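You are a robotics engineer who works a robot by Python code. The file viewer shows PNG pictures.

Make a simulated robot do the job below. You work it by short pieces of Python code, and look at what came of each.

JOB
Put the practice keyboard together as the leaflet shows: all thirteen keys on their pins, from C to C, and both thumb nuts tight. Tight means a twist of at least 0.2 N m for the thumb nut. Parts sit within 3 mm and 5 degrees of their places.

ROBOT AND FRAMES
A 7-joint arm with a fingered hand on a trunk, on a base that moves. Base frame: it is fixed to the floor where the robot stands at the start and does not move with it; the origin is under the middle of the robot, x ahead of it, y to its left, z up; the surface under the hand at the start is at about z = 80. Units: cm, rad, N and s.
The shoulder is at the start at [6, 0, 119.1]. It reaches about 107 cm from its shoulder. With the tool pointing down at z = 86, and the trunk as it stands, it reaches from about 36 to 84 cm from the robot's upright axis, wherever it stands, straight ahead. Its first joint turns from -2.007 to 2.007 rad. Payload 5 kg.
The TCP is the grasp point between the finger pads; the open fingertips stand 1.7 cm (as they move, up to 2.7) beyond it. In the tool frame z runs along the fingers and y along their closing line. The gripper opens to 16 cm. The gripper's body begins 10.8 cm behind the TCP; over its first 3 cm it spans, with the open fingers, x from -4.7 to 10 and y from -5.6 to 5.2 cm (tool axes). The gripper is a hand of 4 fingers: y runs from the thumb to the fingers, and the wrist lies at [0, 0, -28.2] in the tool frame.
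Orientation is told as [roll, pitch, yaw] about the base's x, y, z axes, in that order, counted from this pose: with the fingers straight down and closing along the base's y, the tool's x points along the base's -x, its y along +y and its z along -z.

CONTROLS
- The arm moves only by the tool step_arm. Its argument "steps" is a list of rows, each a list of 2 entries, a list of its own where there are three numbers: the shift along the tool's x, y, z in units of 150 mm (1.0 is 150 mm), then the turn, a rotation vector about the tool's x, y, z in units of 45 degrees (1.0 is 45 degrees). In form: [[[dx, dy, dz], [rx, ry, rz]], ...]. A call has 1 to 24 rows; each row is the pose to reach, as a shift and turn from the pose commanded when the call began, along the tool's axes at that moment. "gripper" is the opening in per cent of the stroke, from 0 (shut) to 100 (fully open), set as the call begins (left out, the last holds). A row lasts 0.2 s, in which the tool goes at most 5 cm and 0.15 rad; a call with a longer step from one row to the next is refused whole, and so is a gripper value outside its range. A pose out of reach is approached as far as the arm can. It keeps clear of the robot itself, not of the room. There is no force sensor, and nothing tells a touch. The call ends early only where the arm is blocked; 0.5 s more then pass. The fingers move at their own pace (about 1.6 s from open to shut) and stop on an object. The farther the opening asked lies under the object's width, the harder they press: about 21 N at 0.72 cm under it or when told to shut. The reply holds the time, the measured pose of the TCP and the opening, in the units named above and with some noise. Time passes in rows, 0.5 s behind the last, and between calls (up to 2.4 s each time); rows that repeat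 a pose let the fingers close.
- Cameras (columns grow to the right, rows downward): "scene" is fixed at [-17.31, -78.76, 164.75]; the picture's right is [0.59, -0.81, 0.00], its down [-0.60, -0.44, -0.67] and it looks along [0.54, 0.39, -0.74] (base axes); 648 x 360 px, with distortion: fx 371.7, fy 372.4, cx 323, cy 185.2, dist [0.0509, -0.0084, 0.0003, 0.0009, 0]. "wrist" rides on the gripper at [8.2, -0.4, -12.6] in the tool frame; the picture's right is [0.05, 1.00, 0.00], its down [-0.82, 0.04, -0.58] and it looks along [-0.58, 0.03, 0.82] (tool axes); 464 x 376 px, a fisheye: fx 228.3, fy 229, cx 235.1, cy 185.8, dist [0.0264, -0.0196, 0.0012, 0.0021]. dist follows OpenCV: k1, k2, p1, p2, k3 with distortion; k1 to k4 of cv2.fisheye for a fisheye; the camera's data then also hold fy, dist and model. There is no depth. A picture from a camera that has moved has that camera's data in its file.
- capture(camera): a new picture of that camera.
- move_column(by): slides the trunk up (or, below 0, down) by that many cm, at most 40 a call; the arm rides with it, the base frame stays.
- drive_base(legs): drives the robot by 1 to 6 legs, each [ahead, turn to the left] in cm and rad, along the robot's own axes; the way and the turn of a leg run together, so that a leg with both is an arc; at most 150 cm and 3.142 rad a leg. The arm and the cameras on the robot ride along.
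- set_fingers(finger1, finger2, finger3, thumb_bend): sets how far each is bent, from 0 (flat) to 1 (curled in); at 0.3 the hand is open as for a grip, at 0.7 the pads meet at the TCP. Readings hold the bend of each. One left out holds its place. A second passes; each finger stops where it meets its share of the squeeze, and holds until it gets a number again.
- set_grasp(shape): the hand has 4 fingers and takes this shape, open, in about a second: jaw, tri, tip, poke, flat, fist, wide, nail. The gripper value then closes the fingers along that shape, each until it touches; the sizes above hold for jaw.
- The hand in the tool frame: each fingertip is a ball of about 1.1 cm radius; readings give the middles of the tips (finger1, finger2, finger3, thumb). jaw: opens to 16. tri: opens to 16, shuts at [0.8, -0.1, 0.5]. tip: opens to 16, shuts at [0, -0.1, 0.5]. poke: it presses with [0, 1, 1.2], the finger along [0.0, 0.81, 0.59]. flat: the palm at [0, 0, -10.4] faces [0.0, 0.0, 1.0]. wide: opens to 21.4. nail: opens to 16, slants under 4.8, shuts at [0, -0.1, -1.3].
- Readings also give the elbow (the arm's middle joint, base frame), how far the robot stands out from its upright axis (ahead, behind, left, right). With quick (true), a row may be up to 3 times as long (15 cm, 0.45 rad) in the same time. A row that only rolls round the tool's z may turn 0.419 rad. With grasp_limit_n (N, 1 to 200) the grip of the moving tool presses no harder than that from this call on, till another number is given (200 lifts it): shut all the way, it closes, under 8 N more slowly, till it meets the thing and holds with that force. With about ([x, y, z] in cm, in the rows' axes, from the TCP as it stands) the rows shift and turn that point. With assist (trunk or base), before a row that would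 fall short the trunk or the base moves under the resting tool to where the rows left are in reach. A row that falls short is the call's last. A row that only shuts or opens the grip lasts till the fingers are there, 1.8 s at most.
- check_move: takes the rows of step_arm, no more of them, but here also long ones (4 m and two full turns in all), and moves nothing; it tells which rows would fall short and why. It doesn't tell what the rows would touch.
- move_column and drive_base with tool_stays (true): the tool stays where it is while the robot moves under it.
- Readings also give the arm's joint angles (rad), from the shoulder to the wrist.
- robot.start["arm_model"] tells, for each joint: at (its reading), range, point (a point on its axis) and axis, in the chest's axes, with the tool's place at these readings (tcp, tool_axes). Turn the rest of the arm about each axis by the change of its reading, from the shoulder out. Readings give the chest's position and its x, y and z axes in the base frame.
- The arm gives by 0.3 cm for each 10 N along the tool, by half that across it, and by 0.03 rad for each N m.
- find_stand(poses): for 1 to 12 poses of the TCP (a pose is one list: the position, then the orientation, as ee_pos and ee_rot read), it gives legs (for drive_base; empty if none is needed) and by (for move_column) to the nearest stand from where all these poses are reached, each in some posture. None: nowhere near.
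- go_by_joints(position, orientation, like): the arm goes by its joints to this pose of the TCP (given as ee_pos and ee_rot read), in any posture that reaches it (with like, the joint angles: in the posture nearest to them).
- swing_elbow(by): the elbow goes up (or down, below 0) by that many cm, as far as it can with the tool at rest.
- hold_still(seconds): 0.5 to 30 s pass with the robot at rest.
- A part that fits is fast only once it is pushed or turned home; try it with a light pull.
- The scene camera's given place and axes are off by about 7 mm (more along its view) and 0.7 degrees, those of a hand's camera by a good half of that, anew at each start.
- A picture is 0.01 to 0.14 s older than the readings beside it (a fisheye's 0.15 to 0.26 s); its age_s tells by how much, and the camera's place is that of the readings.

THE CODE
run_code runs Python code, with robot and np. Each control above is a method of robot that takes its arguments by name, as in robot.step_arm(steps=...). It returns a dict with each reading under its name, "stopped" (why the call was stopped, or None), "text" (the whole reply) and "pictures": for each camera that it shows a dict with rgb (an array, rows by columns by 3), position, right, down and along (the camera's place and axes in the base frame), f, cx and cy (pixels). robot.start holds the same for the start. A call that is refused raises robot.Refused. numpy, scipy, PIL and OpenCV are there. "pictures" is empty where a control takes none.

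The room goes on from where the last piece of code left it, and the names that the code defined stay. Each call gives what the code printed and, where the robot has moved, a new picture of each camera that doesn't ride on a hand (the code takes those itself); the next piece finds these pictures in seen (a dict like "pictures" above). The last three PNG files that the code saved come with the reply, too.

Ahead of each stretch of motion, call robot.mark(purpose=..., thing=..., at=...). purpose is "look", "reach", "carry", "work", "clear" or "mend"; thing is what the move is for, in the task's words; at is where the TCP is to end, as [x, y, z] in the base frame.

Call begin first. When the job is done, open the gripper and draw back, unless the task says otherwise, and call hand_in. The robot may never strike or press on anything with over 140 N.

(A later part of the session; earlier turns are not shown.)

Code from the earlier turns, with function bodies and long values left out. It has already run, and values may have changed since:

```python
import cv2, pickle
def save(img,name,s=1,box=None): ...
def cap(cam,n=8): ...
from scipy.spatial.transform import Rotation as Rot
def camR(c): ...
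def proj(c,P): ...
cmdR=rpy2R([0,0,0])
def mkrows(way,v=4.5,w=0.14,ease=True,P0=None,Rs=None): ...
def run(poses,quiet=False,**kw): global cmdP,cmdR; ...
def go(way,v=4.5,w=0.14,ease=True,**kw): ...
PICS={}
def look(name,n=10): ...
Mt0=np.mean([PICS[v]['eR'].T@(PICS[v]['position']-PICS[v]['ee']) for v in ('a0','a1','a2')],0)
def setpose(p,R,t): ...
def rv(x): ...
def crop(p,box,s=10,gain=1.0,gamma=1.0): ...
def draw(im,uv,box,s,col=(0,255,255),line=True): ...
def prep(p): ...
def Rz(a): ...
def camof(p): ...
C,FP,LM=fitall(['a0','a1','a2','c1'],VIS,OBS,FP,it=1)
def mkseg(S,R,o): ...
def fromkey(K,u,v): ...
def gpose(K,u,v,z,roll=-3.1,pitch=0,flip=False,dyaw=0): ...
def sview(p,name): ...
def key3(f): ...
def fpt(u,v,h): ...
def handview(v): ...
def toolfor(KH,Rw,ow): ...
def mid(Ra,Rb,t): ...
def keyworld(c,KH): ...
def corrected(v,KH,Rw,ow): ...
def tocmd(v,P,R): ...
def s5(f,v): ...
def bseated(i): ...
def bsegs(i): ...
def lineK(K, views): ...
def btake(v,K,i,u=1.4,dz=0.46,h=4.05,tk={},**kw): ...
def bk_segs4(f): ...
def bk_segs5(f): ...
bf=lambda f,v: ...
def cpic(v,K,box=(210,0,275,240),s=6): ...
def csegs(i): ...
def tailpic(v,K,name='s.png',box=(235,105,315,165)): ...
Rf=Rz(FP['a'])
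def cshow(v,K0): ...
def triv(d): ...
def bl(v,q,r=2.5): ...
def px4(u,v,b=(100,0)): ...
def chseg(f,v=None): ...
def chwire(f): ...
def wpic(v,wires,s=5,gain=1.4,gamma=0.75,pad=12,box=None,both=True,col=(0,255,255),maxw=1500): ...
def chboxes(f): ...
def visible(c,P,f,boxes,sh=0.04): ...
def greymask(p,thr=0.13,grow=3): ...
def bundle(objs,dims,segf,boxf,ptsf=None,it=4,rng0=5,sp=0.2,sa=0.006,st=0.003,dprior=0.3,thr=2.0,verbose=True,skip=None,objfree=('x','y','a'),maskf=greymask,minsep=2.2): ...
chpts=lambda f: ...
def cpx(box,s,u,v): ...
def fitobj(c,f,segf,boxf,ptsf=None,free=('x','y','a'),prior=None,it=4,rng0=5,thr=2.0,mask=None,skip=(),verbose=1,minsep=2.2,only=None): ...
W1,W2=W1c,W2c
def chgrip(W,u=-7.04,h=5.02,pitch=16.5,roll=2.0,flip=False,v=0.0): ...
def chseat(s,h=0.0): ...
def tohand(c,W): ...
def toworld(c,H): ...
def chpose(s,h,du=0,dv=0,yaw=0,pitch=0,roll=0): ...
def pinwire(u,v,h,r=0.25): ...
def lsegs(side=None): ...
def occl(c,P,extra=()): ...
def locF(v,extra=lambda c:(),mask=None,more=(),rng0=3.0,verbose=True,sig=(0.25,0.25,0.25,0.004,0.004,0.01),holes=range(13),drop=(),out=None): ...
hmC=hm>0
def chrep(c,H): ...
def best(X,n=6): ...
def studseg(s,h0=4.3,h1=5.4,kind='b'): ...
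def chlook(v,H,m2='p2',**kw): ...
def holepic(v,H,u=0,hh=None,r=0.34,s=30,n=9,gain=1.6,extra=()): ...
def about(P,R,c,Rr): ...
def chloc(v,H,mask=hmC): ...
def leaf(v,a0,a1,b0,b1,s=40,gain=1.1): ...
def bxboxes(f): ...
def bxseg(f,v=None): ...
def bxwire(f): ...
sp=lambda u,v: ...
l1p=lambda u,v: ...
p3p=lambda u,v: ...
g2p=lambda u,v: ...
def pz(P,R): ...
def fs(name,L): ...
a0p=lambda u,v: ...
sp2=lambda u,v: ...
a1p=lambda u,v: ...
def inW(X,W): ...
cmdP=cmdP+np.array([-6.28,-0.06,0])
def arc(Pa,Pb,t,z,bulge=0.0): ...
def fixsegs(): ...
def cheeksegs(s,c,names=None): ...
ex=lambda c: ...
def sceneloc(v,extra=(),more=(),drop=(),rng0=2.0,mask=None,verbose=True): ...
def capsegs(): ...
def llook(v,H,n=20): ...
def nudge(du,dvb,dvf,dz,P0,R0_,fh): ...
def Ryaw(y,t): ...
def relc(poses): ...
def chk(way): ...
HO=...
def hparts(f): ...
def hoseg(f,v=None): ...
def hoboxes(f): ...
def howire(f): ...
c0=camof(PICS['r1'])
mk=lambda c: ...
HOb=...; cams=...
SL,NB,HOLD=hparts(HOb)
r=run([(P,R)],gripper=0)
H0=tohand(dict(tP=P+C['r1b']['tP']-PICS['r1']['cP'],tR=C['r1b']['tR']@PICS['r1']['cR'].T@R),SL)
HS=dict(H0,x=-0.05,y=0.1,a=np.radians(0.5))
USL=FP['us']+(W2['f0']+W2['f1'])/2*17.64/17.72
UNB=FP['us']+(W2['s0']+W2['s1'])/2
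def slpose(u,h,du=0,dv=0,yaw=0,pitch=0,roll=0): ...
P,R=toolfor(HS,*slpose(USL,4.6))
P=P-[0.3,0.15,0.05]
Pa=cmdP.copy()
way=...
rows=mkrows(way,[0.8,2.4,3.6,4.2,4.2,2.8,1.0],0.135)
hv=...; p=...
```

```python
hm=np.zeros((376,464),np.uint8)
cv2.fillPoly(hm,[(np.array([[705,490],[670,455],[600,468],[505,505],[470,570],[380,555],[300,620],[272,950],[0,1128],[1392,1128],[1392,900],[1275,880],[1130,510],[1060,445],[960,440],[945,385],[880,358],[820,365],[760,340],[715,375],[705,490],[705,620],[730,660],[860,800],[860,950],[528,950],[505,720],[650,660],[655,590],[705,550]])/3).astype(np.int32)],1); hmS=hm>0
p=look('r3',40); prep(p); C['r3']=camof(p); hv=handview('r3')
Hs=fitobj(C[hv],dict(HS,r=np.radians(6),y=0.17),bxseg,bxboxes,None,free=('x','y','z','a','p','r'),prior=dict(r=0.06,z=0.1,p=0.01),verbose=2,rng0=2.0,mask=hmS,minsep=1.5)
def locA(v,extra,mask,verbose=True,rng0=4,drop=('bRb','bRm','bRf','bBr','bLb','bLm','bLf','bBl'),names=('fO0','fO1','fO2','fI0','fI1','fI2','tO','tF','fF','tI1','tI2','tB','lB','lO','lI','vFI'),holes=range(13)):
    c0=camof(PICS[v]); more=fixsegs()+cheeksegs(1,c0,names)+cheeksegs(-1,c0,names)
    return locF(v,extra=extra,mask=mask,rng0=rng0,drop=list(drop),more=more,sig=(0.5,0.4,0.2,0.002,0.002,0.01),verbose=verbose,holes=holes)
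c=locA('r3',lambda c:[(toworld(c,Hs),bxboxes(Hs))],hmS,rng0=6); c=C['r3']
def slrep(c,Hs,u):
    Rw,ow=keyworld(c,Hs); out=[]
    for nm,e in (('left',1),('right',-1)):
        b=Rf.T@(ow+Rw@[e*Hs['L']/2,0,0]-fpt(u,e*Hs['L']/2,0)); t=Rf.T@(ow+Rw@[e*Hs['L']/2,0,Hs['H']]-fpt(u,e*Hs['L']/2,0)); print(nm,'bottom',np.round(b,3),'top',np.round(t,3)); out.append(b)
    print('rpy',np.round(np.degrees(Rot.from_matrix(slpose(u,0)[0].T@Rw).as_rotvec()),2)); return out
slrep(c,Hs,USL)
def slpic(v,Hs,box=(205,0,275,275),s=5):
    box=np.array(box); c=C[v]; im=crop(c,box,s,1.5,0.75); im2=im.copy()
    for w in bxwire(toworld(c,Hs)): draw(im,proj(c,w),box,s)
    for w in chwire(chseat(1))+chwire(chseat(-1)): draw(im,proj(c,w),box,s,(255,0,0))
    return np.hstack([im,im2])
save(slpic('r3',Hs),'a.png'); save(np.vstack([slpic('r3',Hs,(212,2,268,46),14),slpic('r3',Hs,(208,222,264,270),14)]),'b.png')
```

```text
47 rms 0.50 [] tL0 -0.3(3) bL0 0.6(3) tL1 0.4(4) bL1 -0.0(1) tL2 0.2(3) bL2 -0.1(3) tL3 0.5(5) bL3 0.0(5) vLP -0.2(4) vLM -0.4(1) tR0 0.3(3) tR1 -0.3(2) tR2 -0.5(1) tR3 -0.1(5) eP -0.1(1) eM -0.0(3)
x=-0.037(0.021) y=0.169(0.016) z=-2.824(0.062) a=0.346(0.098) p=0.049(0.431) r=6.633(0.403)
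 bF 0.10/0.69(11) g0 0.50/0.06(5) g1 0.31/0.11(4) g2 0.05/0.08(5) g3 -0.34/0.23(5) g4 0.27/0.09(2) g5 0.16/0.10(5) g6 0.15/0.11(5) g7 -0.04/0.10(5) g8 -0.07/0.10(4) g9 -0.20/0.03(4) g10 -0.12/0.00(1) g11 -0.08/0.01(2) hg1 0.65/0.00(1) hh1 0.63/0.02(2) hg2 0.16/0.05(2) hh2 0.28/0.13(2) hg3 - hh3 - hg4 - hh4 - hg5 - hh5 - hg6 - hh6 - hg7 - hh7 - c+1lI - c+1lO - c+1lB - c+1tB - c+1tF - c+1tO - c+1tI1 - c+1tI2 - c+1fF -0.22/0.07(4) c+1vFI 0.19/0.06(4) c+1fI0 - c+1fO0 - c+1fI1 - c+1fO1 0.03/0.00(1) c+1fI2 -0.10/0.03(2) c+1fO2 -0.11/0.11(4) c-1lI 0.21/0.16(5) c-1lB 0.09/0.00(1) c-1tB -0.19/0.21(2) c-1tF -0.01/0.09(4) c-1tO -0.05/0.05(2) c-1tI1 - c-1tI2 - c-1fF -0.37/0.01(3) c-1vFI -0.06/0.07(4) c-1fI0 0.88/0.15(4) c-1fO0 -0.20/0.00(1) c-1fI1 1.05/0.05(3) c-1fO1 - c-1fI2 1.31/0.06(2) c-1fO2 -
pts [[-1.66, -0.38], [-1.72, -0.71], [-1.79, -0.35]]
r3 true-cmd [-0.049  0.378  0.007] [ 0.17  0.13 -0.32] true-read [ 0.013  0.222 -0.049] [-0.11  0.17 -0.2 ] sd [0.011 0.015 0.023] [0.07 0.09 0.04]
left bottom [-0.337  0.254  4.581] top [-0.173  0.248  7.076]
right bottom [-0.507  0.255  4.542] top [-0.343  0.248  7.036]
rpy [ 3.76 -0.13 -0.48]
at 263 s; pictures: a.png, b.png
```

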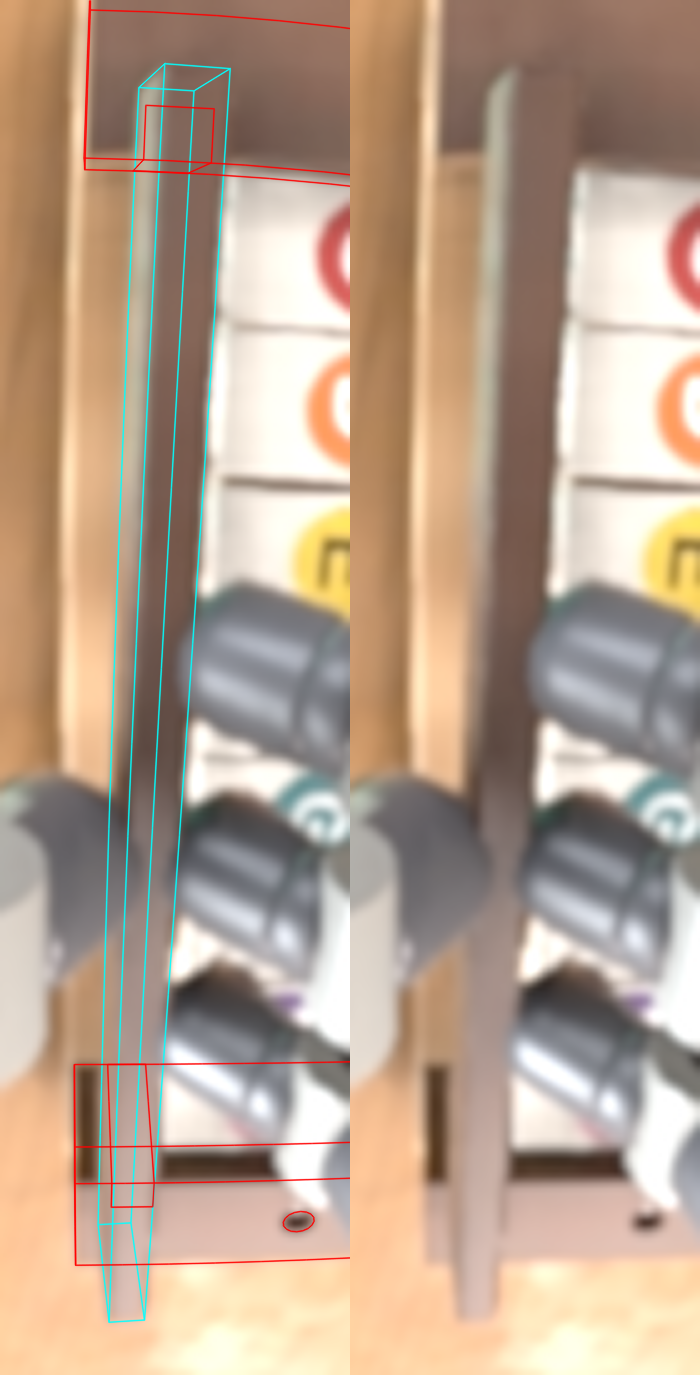

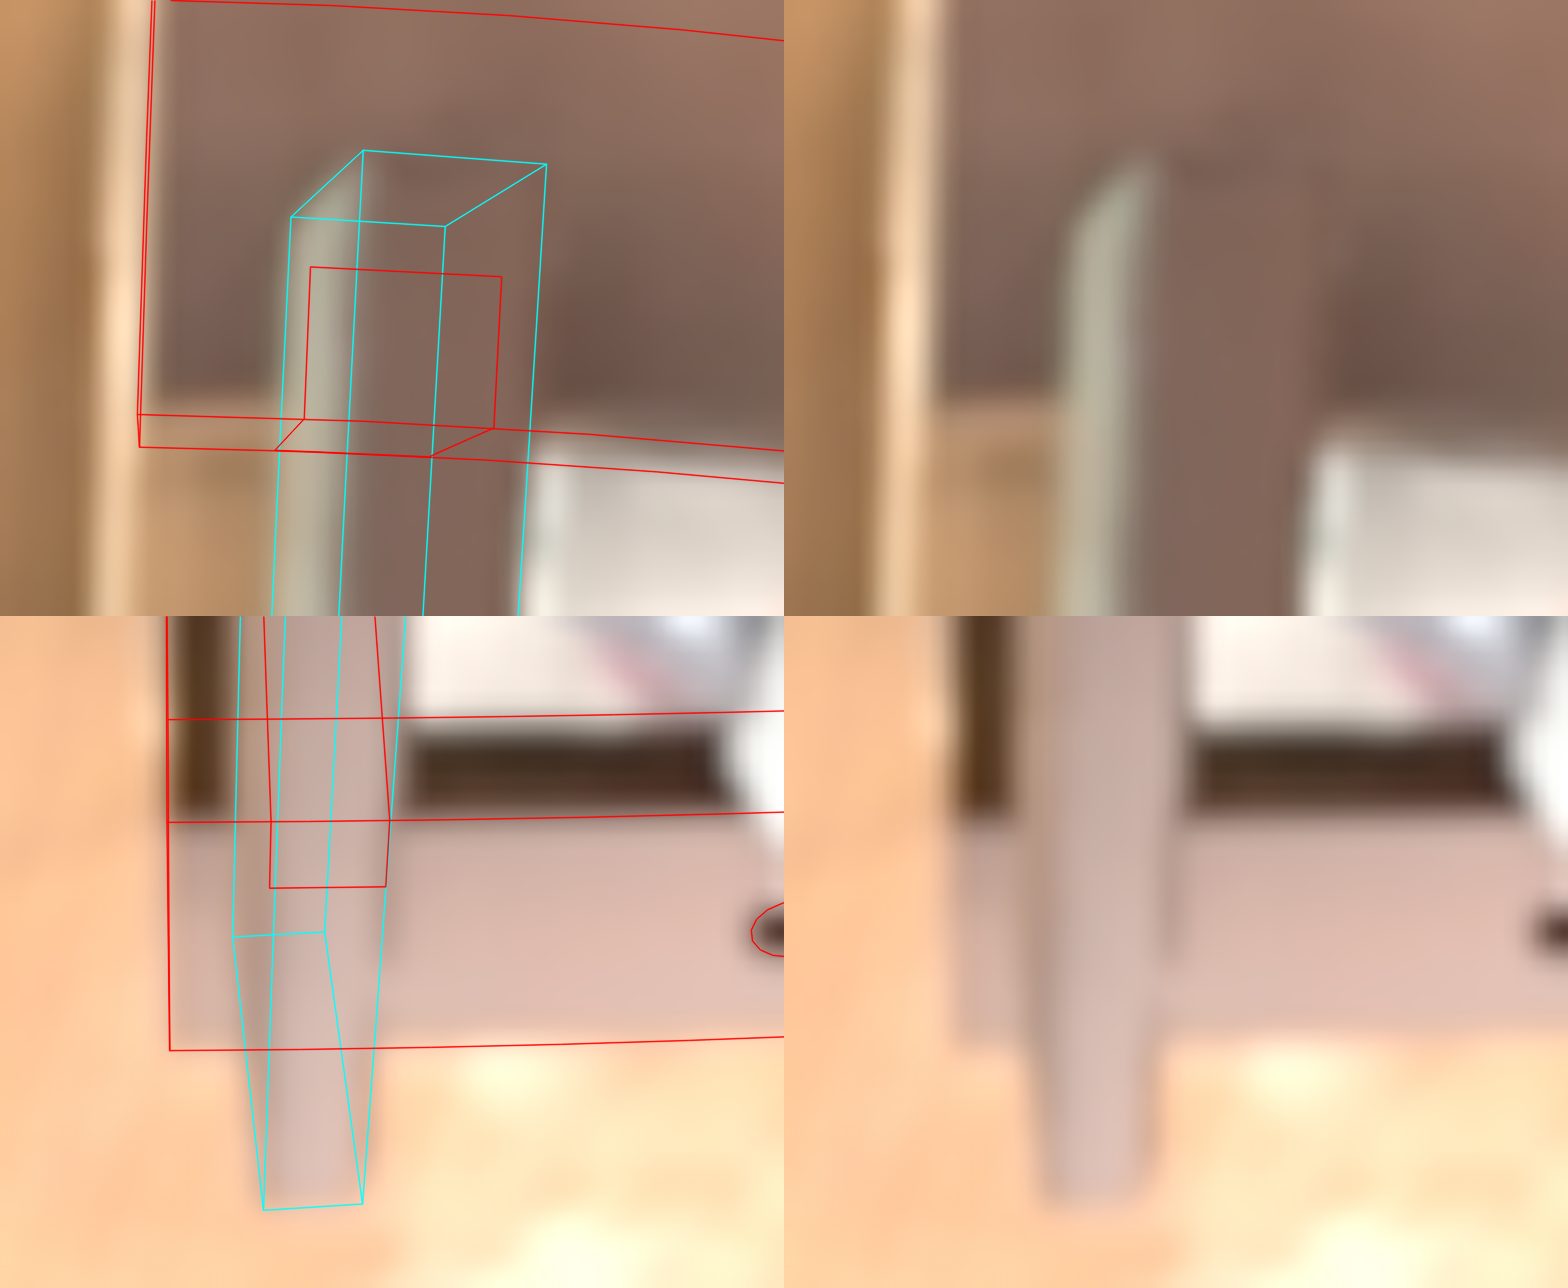

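```python
USL=-18.14
Pt,Rt=corrected('r3',Hs,*slpose(USL,4.1,du=-0.02,dv=0.055,roll=3.0))
print(Pt-cmdP,np.degrees(Rot.from_matrix(Rt@cmdR.T).as_rotvec()))
def sllook(v,Hs,u,n=30):
    p=look(v,n); prep(p); hv=handview(v)
    Hs=fitobj(C[hv],Hs,bxseg,bxboxes,None,free=('x','y','z','a','p','r'),prior=dict(r=0.03,z=0.08,p=0.008),verbose=1,rng0=1.8,mask=hmS,minsep=1.5)
    c=locA(v,lambda c:[(toworld(c,Hs),bxboxes(Hs))],hmS,rng0=5,verbose=False,holes=()); slrep(c,Hs,u); return Hs
if chk([(Pt,Rt),(Pt-[0,0,2.2],Rt)]):
    go([(Pt,Rt)],v=0.25); Hs=sllook('r4',Hs,USL)
    save(np.vstack([slpic('r4',Hs,(212,2,268,46),14),slpic('r4',Hs,(208,222,264,270),14)]),'b.png')
```

```text
[ 0.29803117 -0.19036261 -0.46128987] [-0.1062716  -0.76237579  0.4800539 ]
every row is in reach
fingertips at the last pose, as now bent (base frame): [[28.1, -13.6, 85.8], [28.2, -16.6, 85.8], [28.2, -19.6, 85.8], [25.7, -16.6, 85.8]]
t 263.6 pos [27.03, -16.73, 88.6] rot [  3.72   0.29 -89.55] open 0.24 stop None | err [-0.16  0.1   0.15] [ 0.39  0.04 -0.15] q [0.197, 0.391, -0.398, 2.541, 0.726, 0.305, -1.431]
52 rms 0.57 [] 
x=-0.093(0.022) y=0.151(0.014) z=-2.842(0.052) a=0.376(0.100) p=-0.187(0.350) r=6.273(0.372)
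r4 true-cmd [-0.211  0.375  0.019] [ 0.31  0.28 -0.38] true-read [ 0.027  0.228 -0.094] [-0.08  0.23 -0.24] sd [0.011 0.018 0.023] [0.07 0.1  0.05]
left bottom [-1.680e-01  4.000e-03  4.161e+00] top [-0.047 -0.013  6.658]
right bottom [-1.740e-01  4.000e-03  4.029e+00] top [-0.053 -0.012  6.526]
rpy [ 2.78 -0.37 -0.01]
at 264 s; pictures: scene, b.png
```

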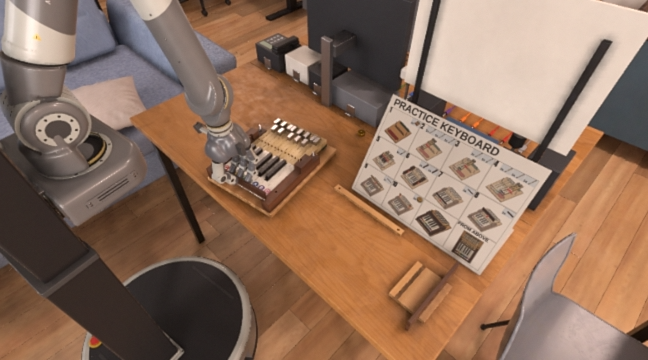

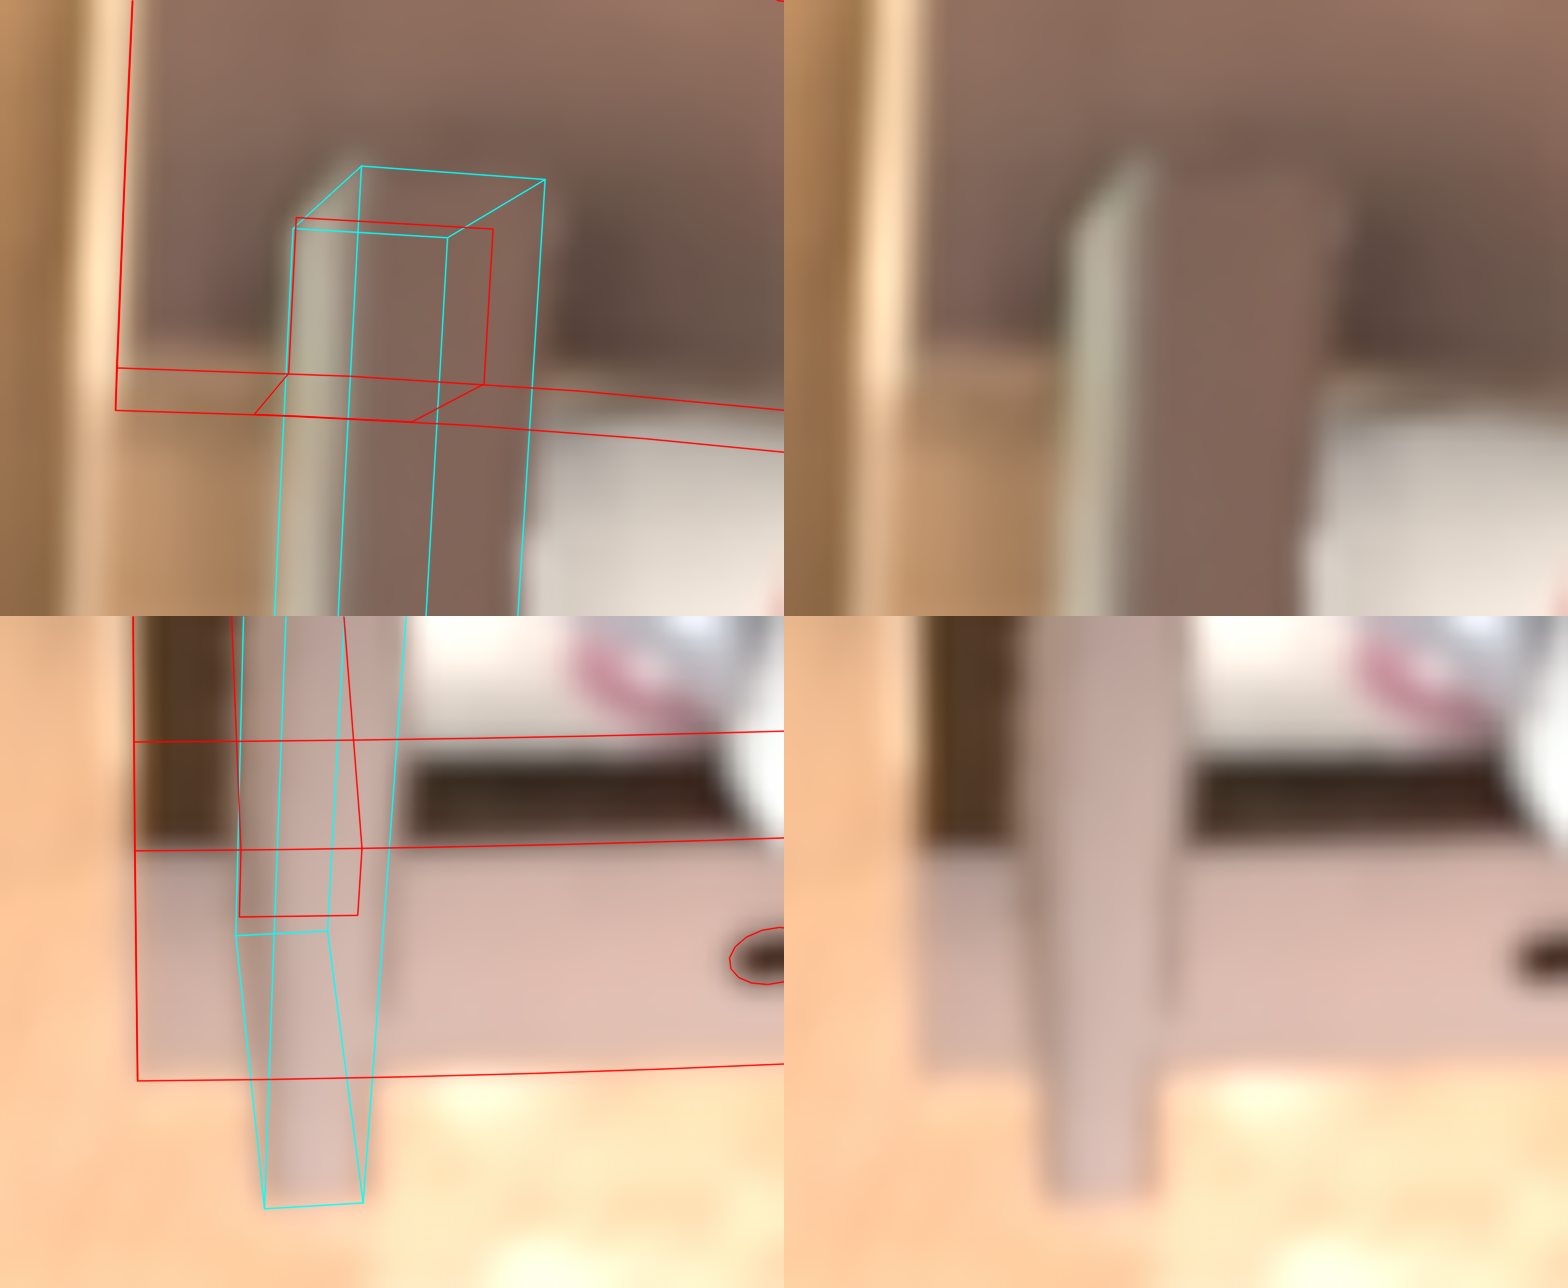

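```python
Pt=cmdP+Rf@[0.16,0.0,-0.05]
run([(Pt,cmdR),(Pt+[0,0,-0.15],cmdR),(Pt+[0,0,-0.45],cmdR),(Pt+[0,0,-0.8],cmdR)])
Hs=sllook('r5',Hs,USL)
save(np.vstack([slpic('r5',Hs,(212,2,268,46),14),slpic('r5',Hs,(208,222,264,270),14)]),'b.png')
ps=cap('scene',30); sview(ps,'Sr5'); save(wpic('Sr5',bxwire(toworld(C['r5'],Hs))+chwire(chseat(1)),12,1.3,0.8,box=(225,165,290,220)),'s.png')
```

```text
t 264.8 pos [27.14, -16.6, 87.71] rot [  3.78   0.69 -89.61] open 0.25 stop None | err [-0.21  0.23  0.11] [ 0.79 -0.01 -0.2 ] q [0.244, 0.417, -0.351, 2.532, 0.771, 0.286, -1.466]
52 rms 0.75 [] 
x=0.055(0.027) y=0.163(0.013) z=-2.871(0.076) a=-0.407(0.093) p=-0.454(0.432) r=6.861(0.371)
r5 true-cmd [-0.189  0.36   0.096] [ 0.73  0.24 -0.36] true-read [-0.013  0.203  0.036] [-0.06  0.26 -0.16] sd [0.01  0.011 0.022] [0.07 0.1  0.04]
left bottom [0.138 0.156 3.49 ] top [0.283 0.105 5.985]
right bottom [-0.132  0.161  3.098] top [0.013 0.111 5.593]
rpy [ 3.33 -1.13 -0.73]
at 265 s; pictures: scene, b.png, s.png
```

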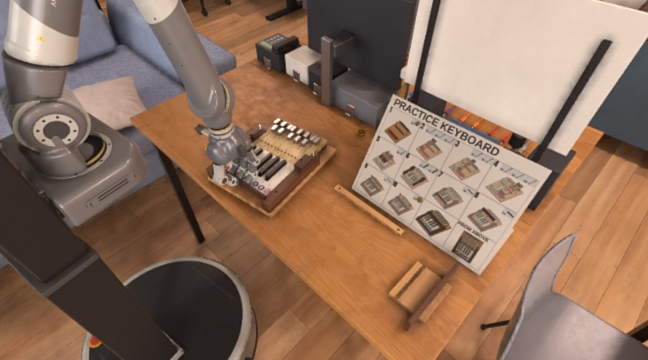

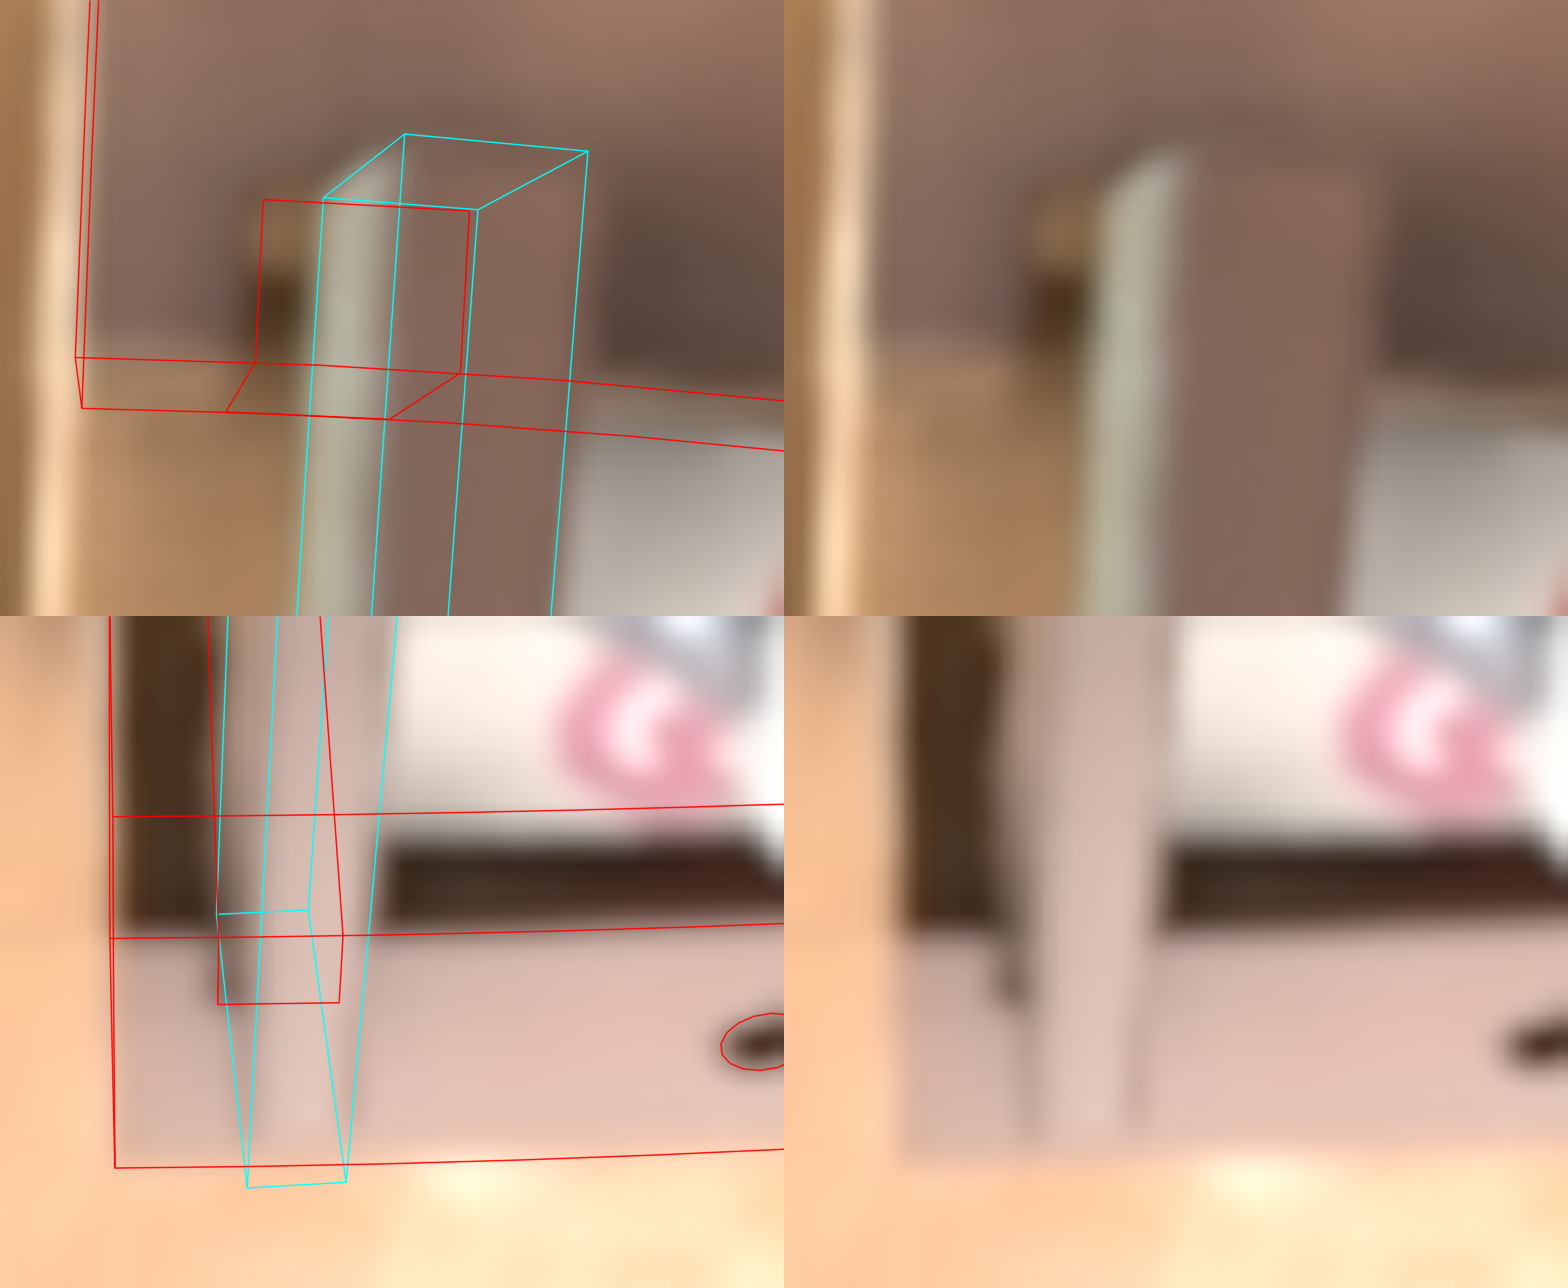

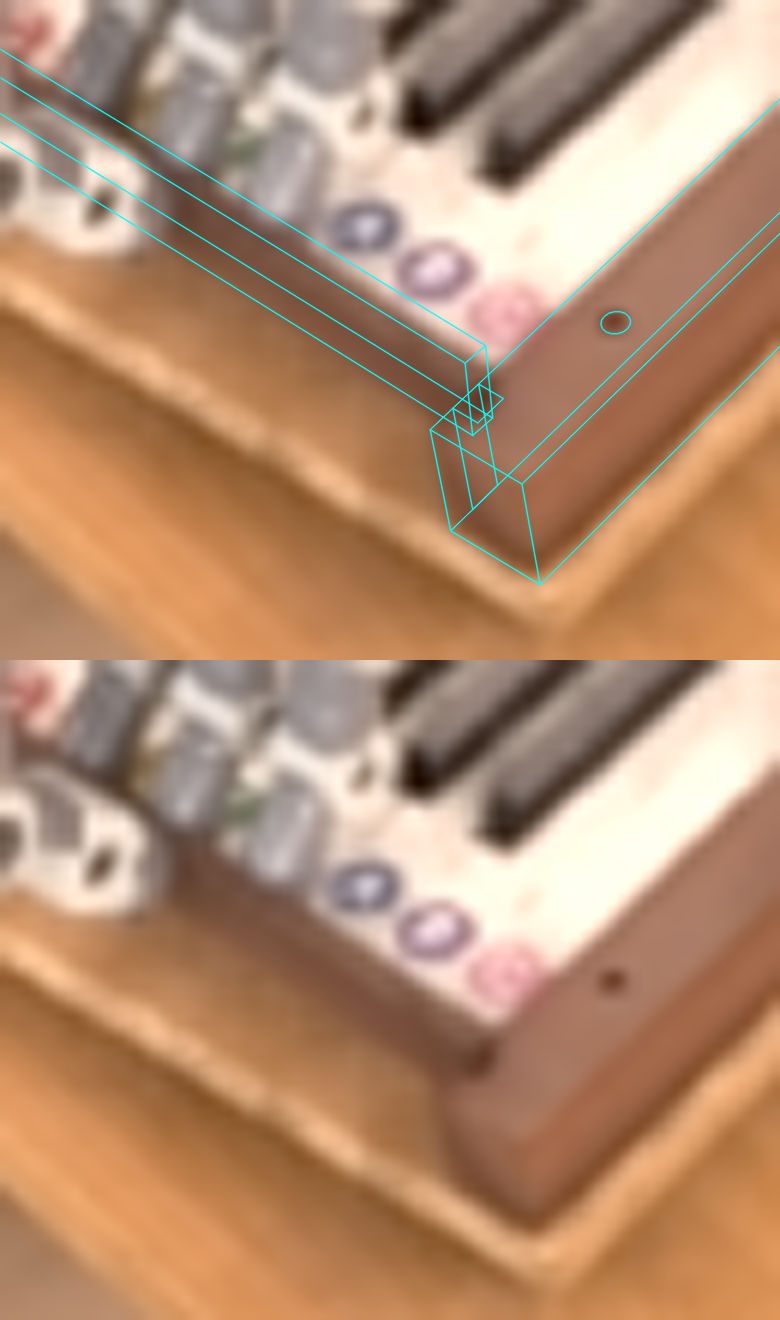

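```python
robot.mark(purpose='mend',thing='key slip',at=list(map(float,cmdP+[0,0,0.3])))
Rw,ow=keyworld(dict(tP=cmdP,tR=cmdR),Hs); re=ow+Rw@[-10.1,0,0]
P1,R1=about(cmdP,cmdR,re,Rf@rv([np.radians(1.7),0,0])@Rf.T)
P2,R2=about(P1,R1,re,Rz(np.radians(0.2))); P2=P2+Rf@[0,-0.06,0]
run([(P1,R1),(P2,R2)])
Hs=sllook('r6',dict(Hs,a=0.002),USL)
save(np.vstack([slpic('r6',Hs,(212,2,268,46),14),slpic('r6',Hs,(208,222,264,270),14)]),'b.png')
ps=cap('scene',30); sview(ps,'Sr6'); save(wpic('Sr6',bxwire(toworld(C['r6'],Hs))+chwire(chseat(1)),12,1.3,0.8,box=(225,165,290,220)),'s.png')
```

```text
t 265.7 pos [27.2, -16.84, 87.94] rot [  3.95   1.6  -89.09] open 0.28 stop None | err [-0.12  0.14  0.04] [ 0.01 -0.19  0.11] q [0.26, 0.412, -0.354, 2.524, 0.749, 0.318, -1.484]
49 rms 0.57 [] 
x=-0.028(0.021) y=0.158(0.016) z=-2.953(0.055) a=-0.509(0.093) p=-0.989(0.359) r=6.119(0.400)
r6 true-cmd [0.072 0.626 0.627] [-2.07  2.29 -0.73] true-read [0.177 0.494 0.595] [-2.09  2.47 -0.84] sd [0.016 0.014 0.037] [0.12 0.15 0.04]
left bottom [0.322 0.13  4.136] top [0.524 0.102 6.628]
right bottom [-0.051  0.134  3.945] top [0.151 0.107 6.437]
rpy [ 4.65 -0.58 -1.03]
at 266 s; pictures: scene, b.png, s.png
```

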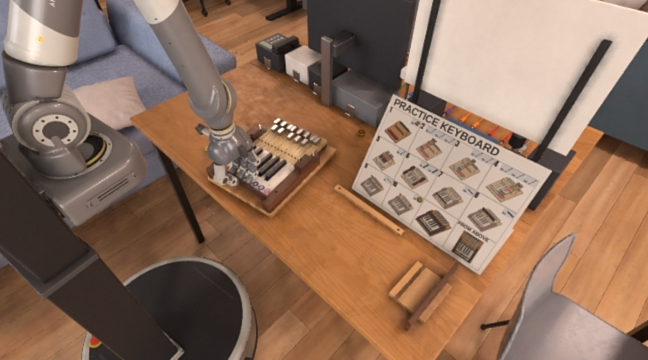

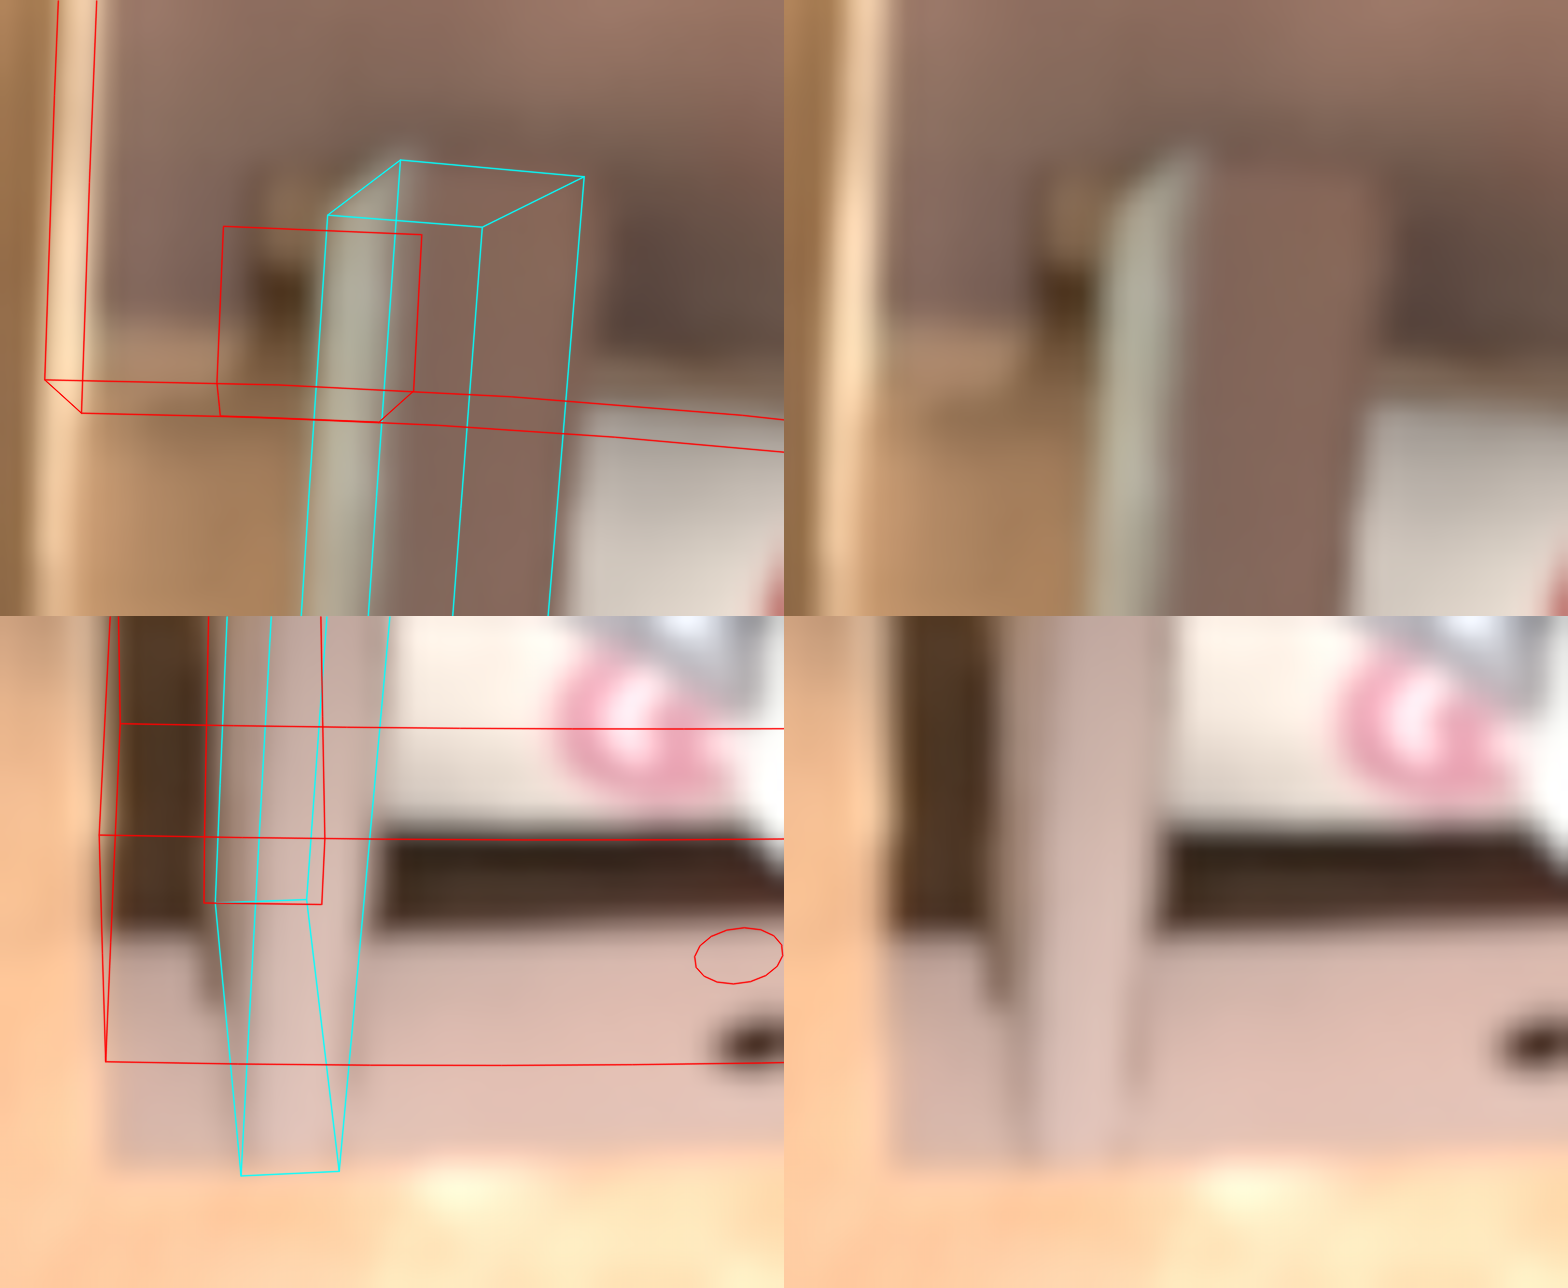

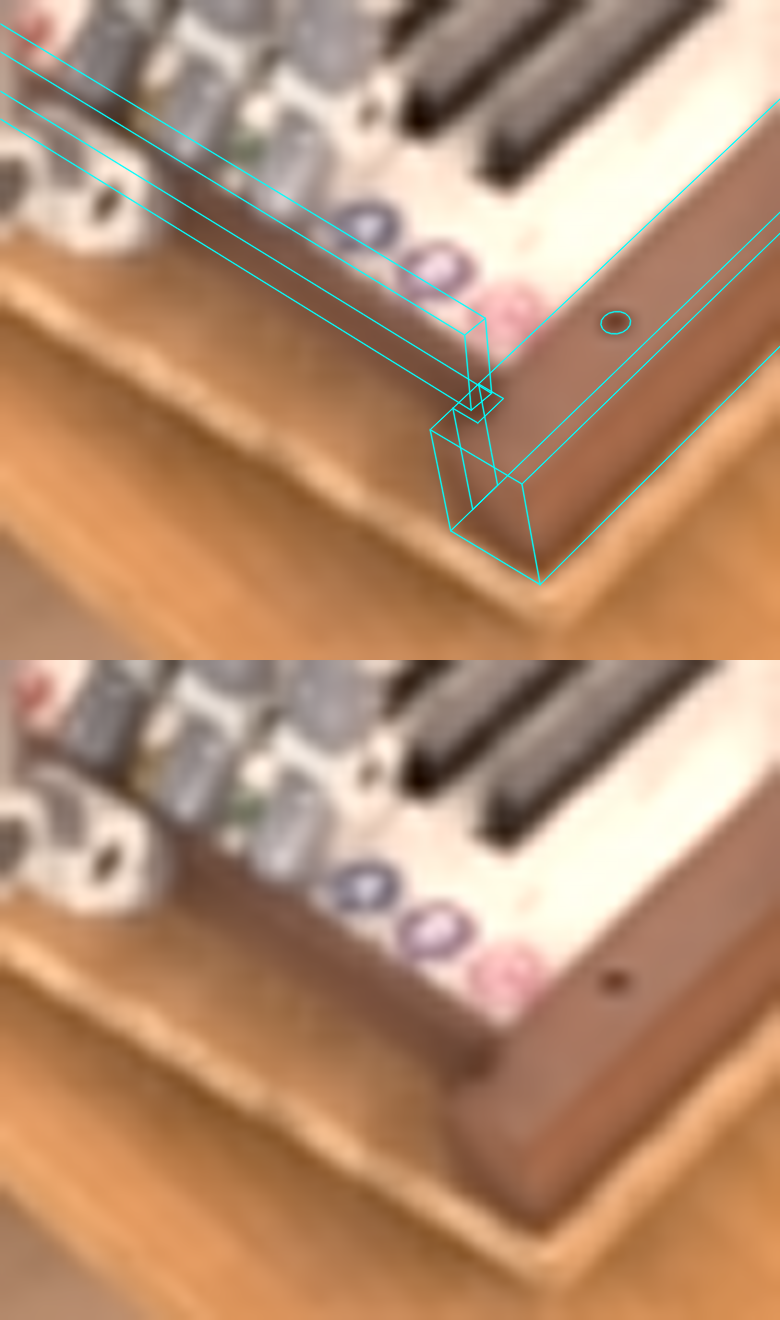

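```python
def biased(v,dt,dr):
    p=PICS[v]
    if 'ee0' not in p: p['ee0']=p['ee'].copy(); p['pos0']=np.array(p['position']).copy(); p['eR0']=p['eR'].copy()
    Rr=rv(np.radians(dr)); p['eR']=Rr@p['eR0']; p['ee']=p['ee0']+dt; p['position']=p['pos0']+dt+(p['eR']-p['eR0'])@Mt0
def sllook(v,Hs,u,n=30,new=True,dt=(0.01,0.21,-0.04),dr=(-0.08,0.22,-0.2),verbose=False):
    p=look(v,n) if new else PICS[v]; prep(p); hv=handview(v); biased(v,np.array(dt),np.array(dr))
    Hs=fitobj(C[hv],Hs,bxseg,bxboxes,None,free=('x','y','z','a','p','r'),prior=dict(r=0.03,z=0.05,p=0.03,x=0.1),verbose=1,rng0=2.2,mask=hmS,minsep=1.5)
    c=locA(v,lambda c:[(toworld(c,Hs),bxboxes(Hs))],hmS,rng0=2.8,verbose=verbose,holes=()); slrep(c,Hs,u); return Hs
Hs=sllook('r6',dict(Hs,z=-2.84,p=-0.025,x=0.0),USL,new=False,verbose=True)
save(np.vstack([slpic('r6',Hs,(212,2,268,46),14),slpic('r6',Hs,(208,222,264,270),14)]),'b.png')
save(np.hstack([crop(PICS[v],(200,0,290,275),5,1.4,0.8) for v in ('r4','r5','r6')]),'a.png')
```

```text
47 rms 0.54 [] 
x=0.016(0.027) y=0.172(0.015) z=-2.828(0.047) a=-0.710(0.091) p=-1.734(0.422) r=6.904(0.417)
 bF -0.08/0.53(9) g0 0.63/0.10(5) g1 0.42/0.10(4) g2 0.27/0.11(5) g3 -0.07/0.08(5) g4 0.36/0.20(4) g5 0.29/0.13(5) g6 0.26/0.06(4) g7 -0.03/0.07(5) g8 -0.32/0.06(4) g9 -0.14/0.10(4) g10 -0.61/0.00(1) g11 0.33/0.19(2) hg1 - hh1 - hg2 - hh2 - hg3 - hh3 - hg4 - hh4 - hg5 - hh5 - hg6 - hh6 - hg7 - hh7 - c+1lI - c+1lO - c+1lB - c+1tB - c+1tF - c+1tO - c+1tI1 - c+1tI2 - c+1fF -1.30/0.04(4) c+1vFI -0.72/0.18(4) c+1fI0 - c+1fO0 - c+1fI1 - c+1fO1 0.06/0.01(2) c+1fI2 -0.15/0.09(3) c+1fO2 0.10/0.18(4) c-1lI 0.12/0.18(5) c-1lB - c-1tB - c-1tF -0.25/0.11(4) c-1tO -0.57/0.05(2) c-1tI1 -0.30/0.75(3) c-1tI2 0.29/0.31(2) c-1fF -0.59/0.00(1) c-1vFI -0.51/0.16(4) c-1fI0 0.66/0.12(5) c-1fO0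 -1.05/0.00(1) c-1fI1 0.46/0.02(5) c-1fO1 - c-1fI2 0.32/0.11(4) c-1fO2 -
r6 true-cmd [-0.192  0.525 -0.05 ] [-0.21  0.03 -0.69] true-read [-0.097  0.184 -0.042] [-0.14 -0.   -0.6 ] sd [0.013 0.017 0.019] [0.08 0.08 0.05]
left bottom [0.162 0.153 4.047] top [0.299 0.012 6.539]
right bottom [-0.228  0.187  2.928] top [-0.092  0.047  5.42 ]
rpy [ 3.15 -3.2  -1.02]
at 266 s; pictures: b.png, a.png
```

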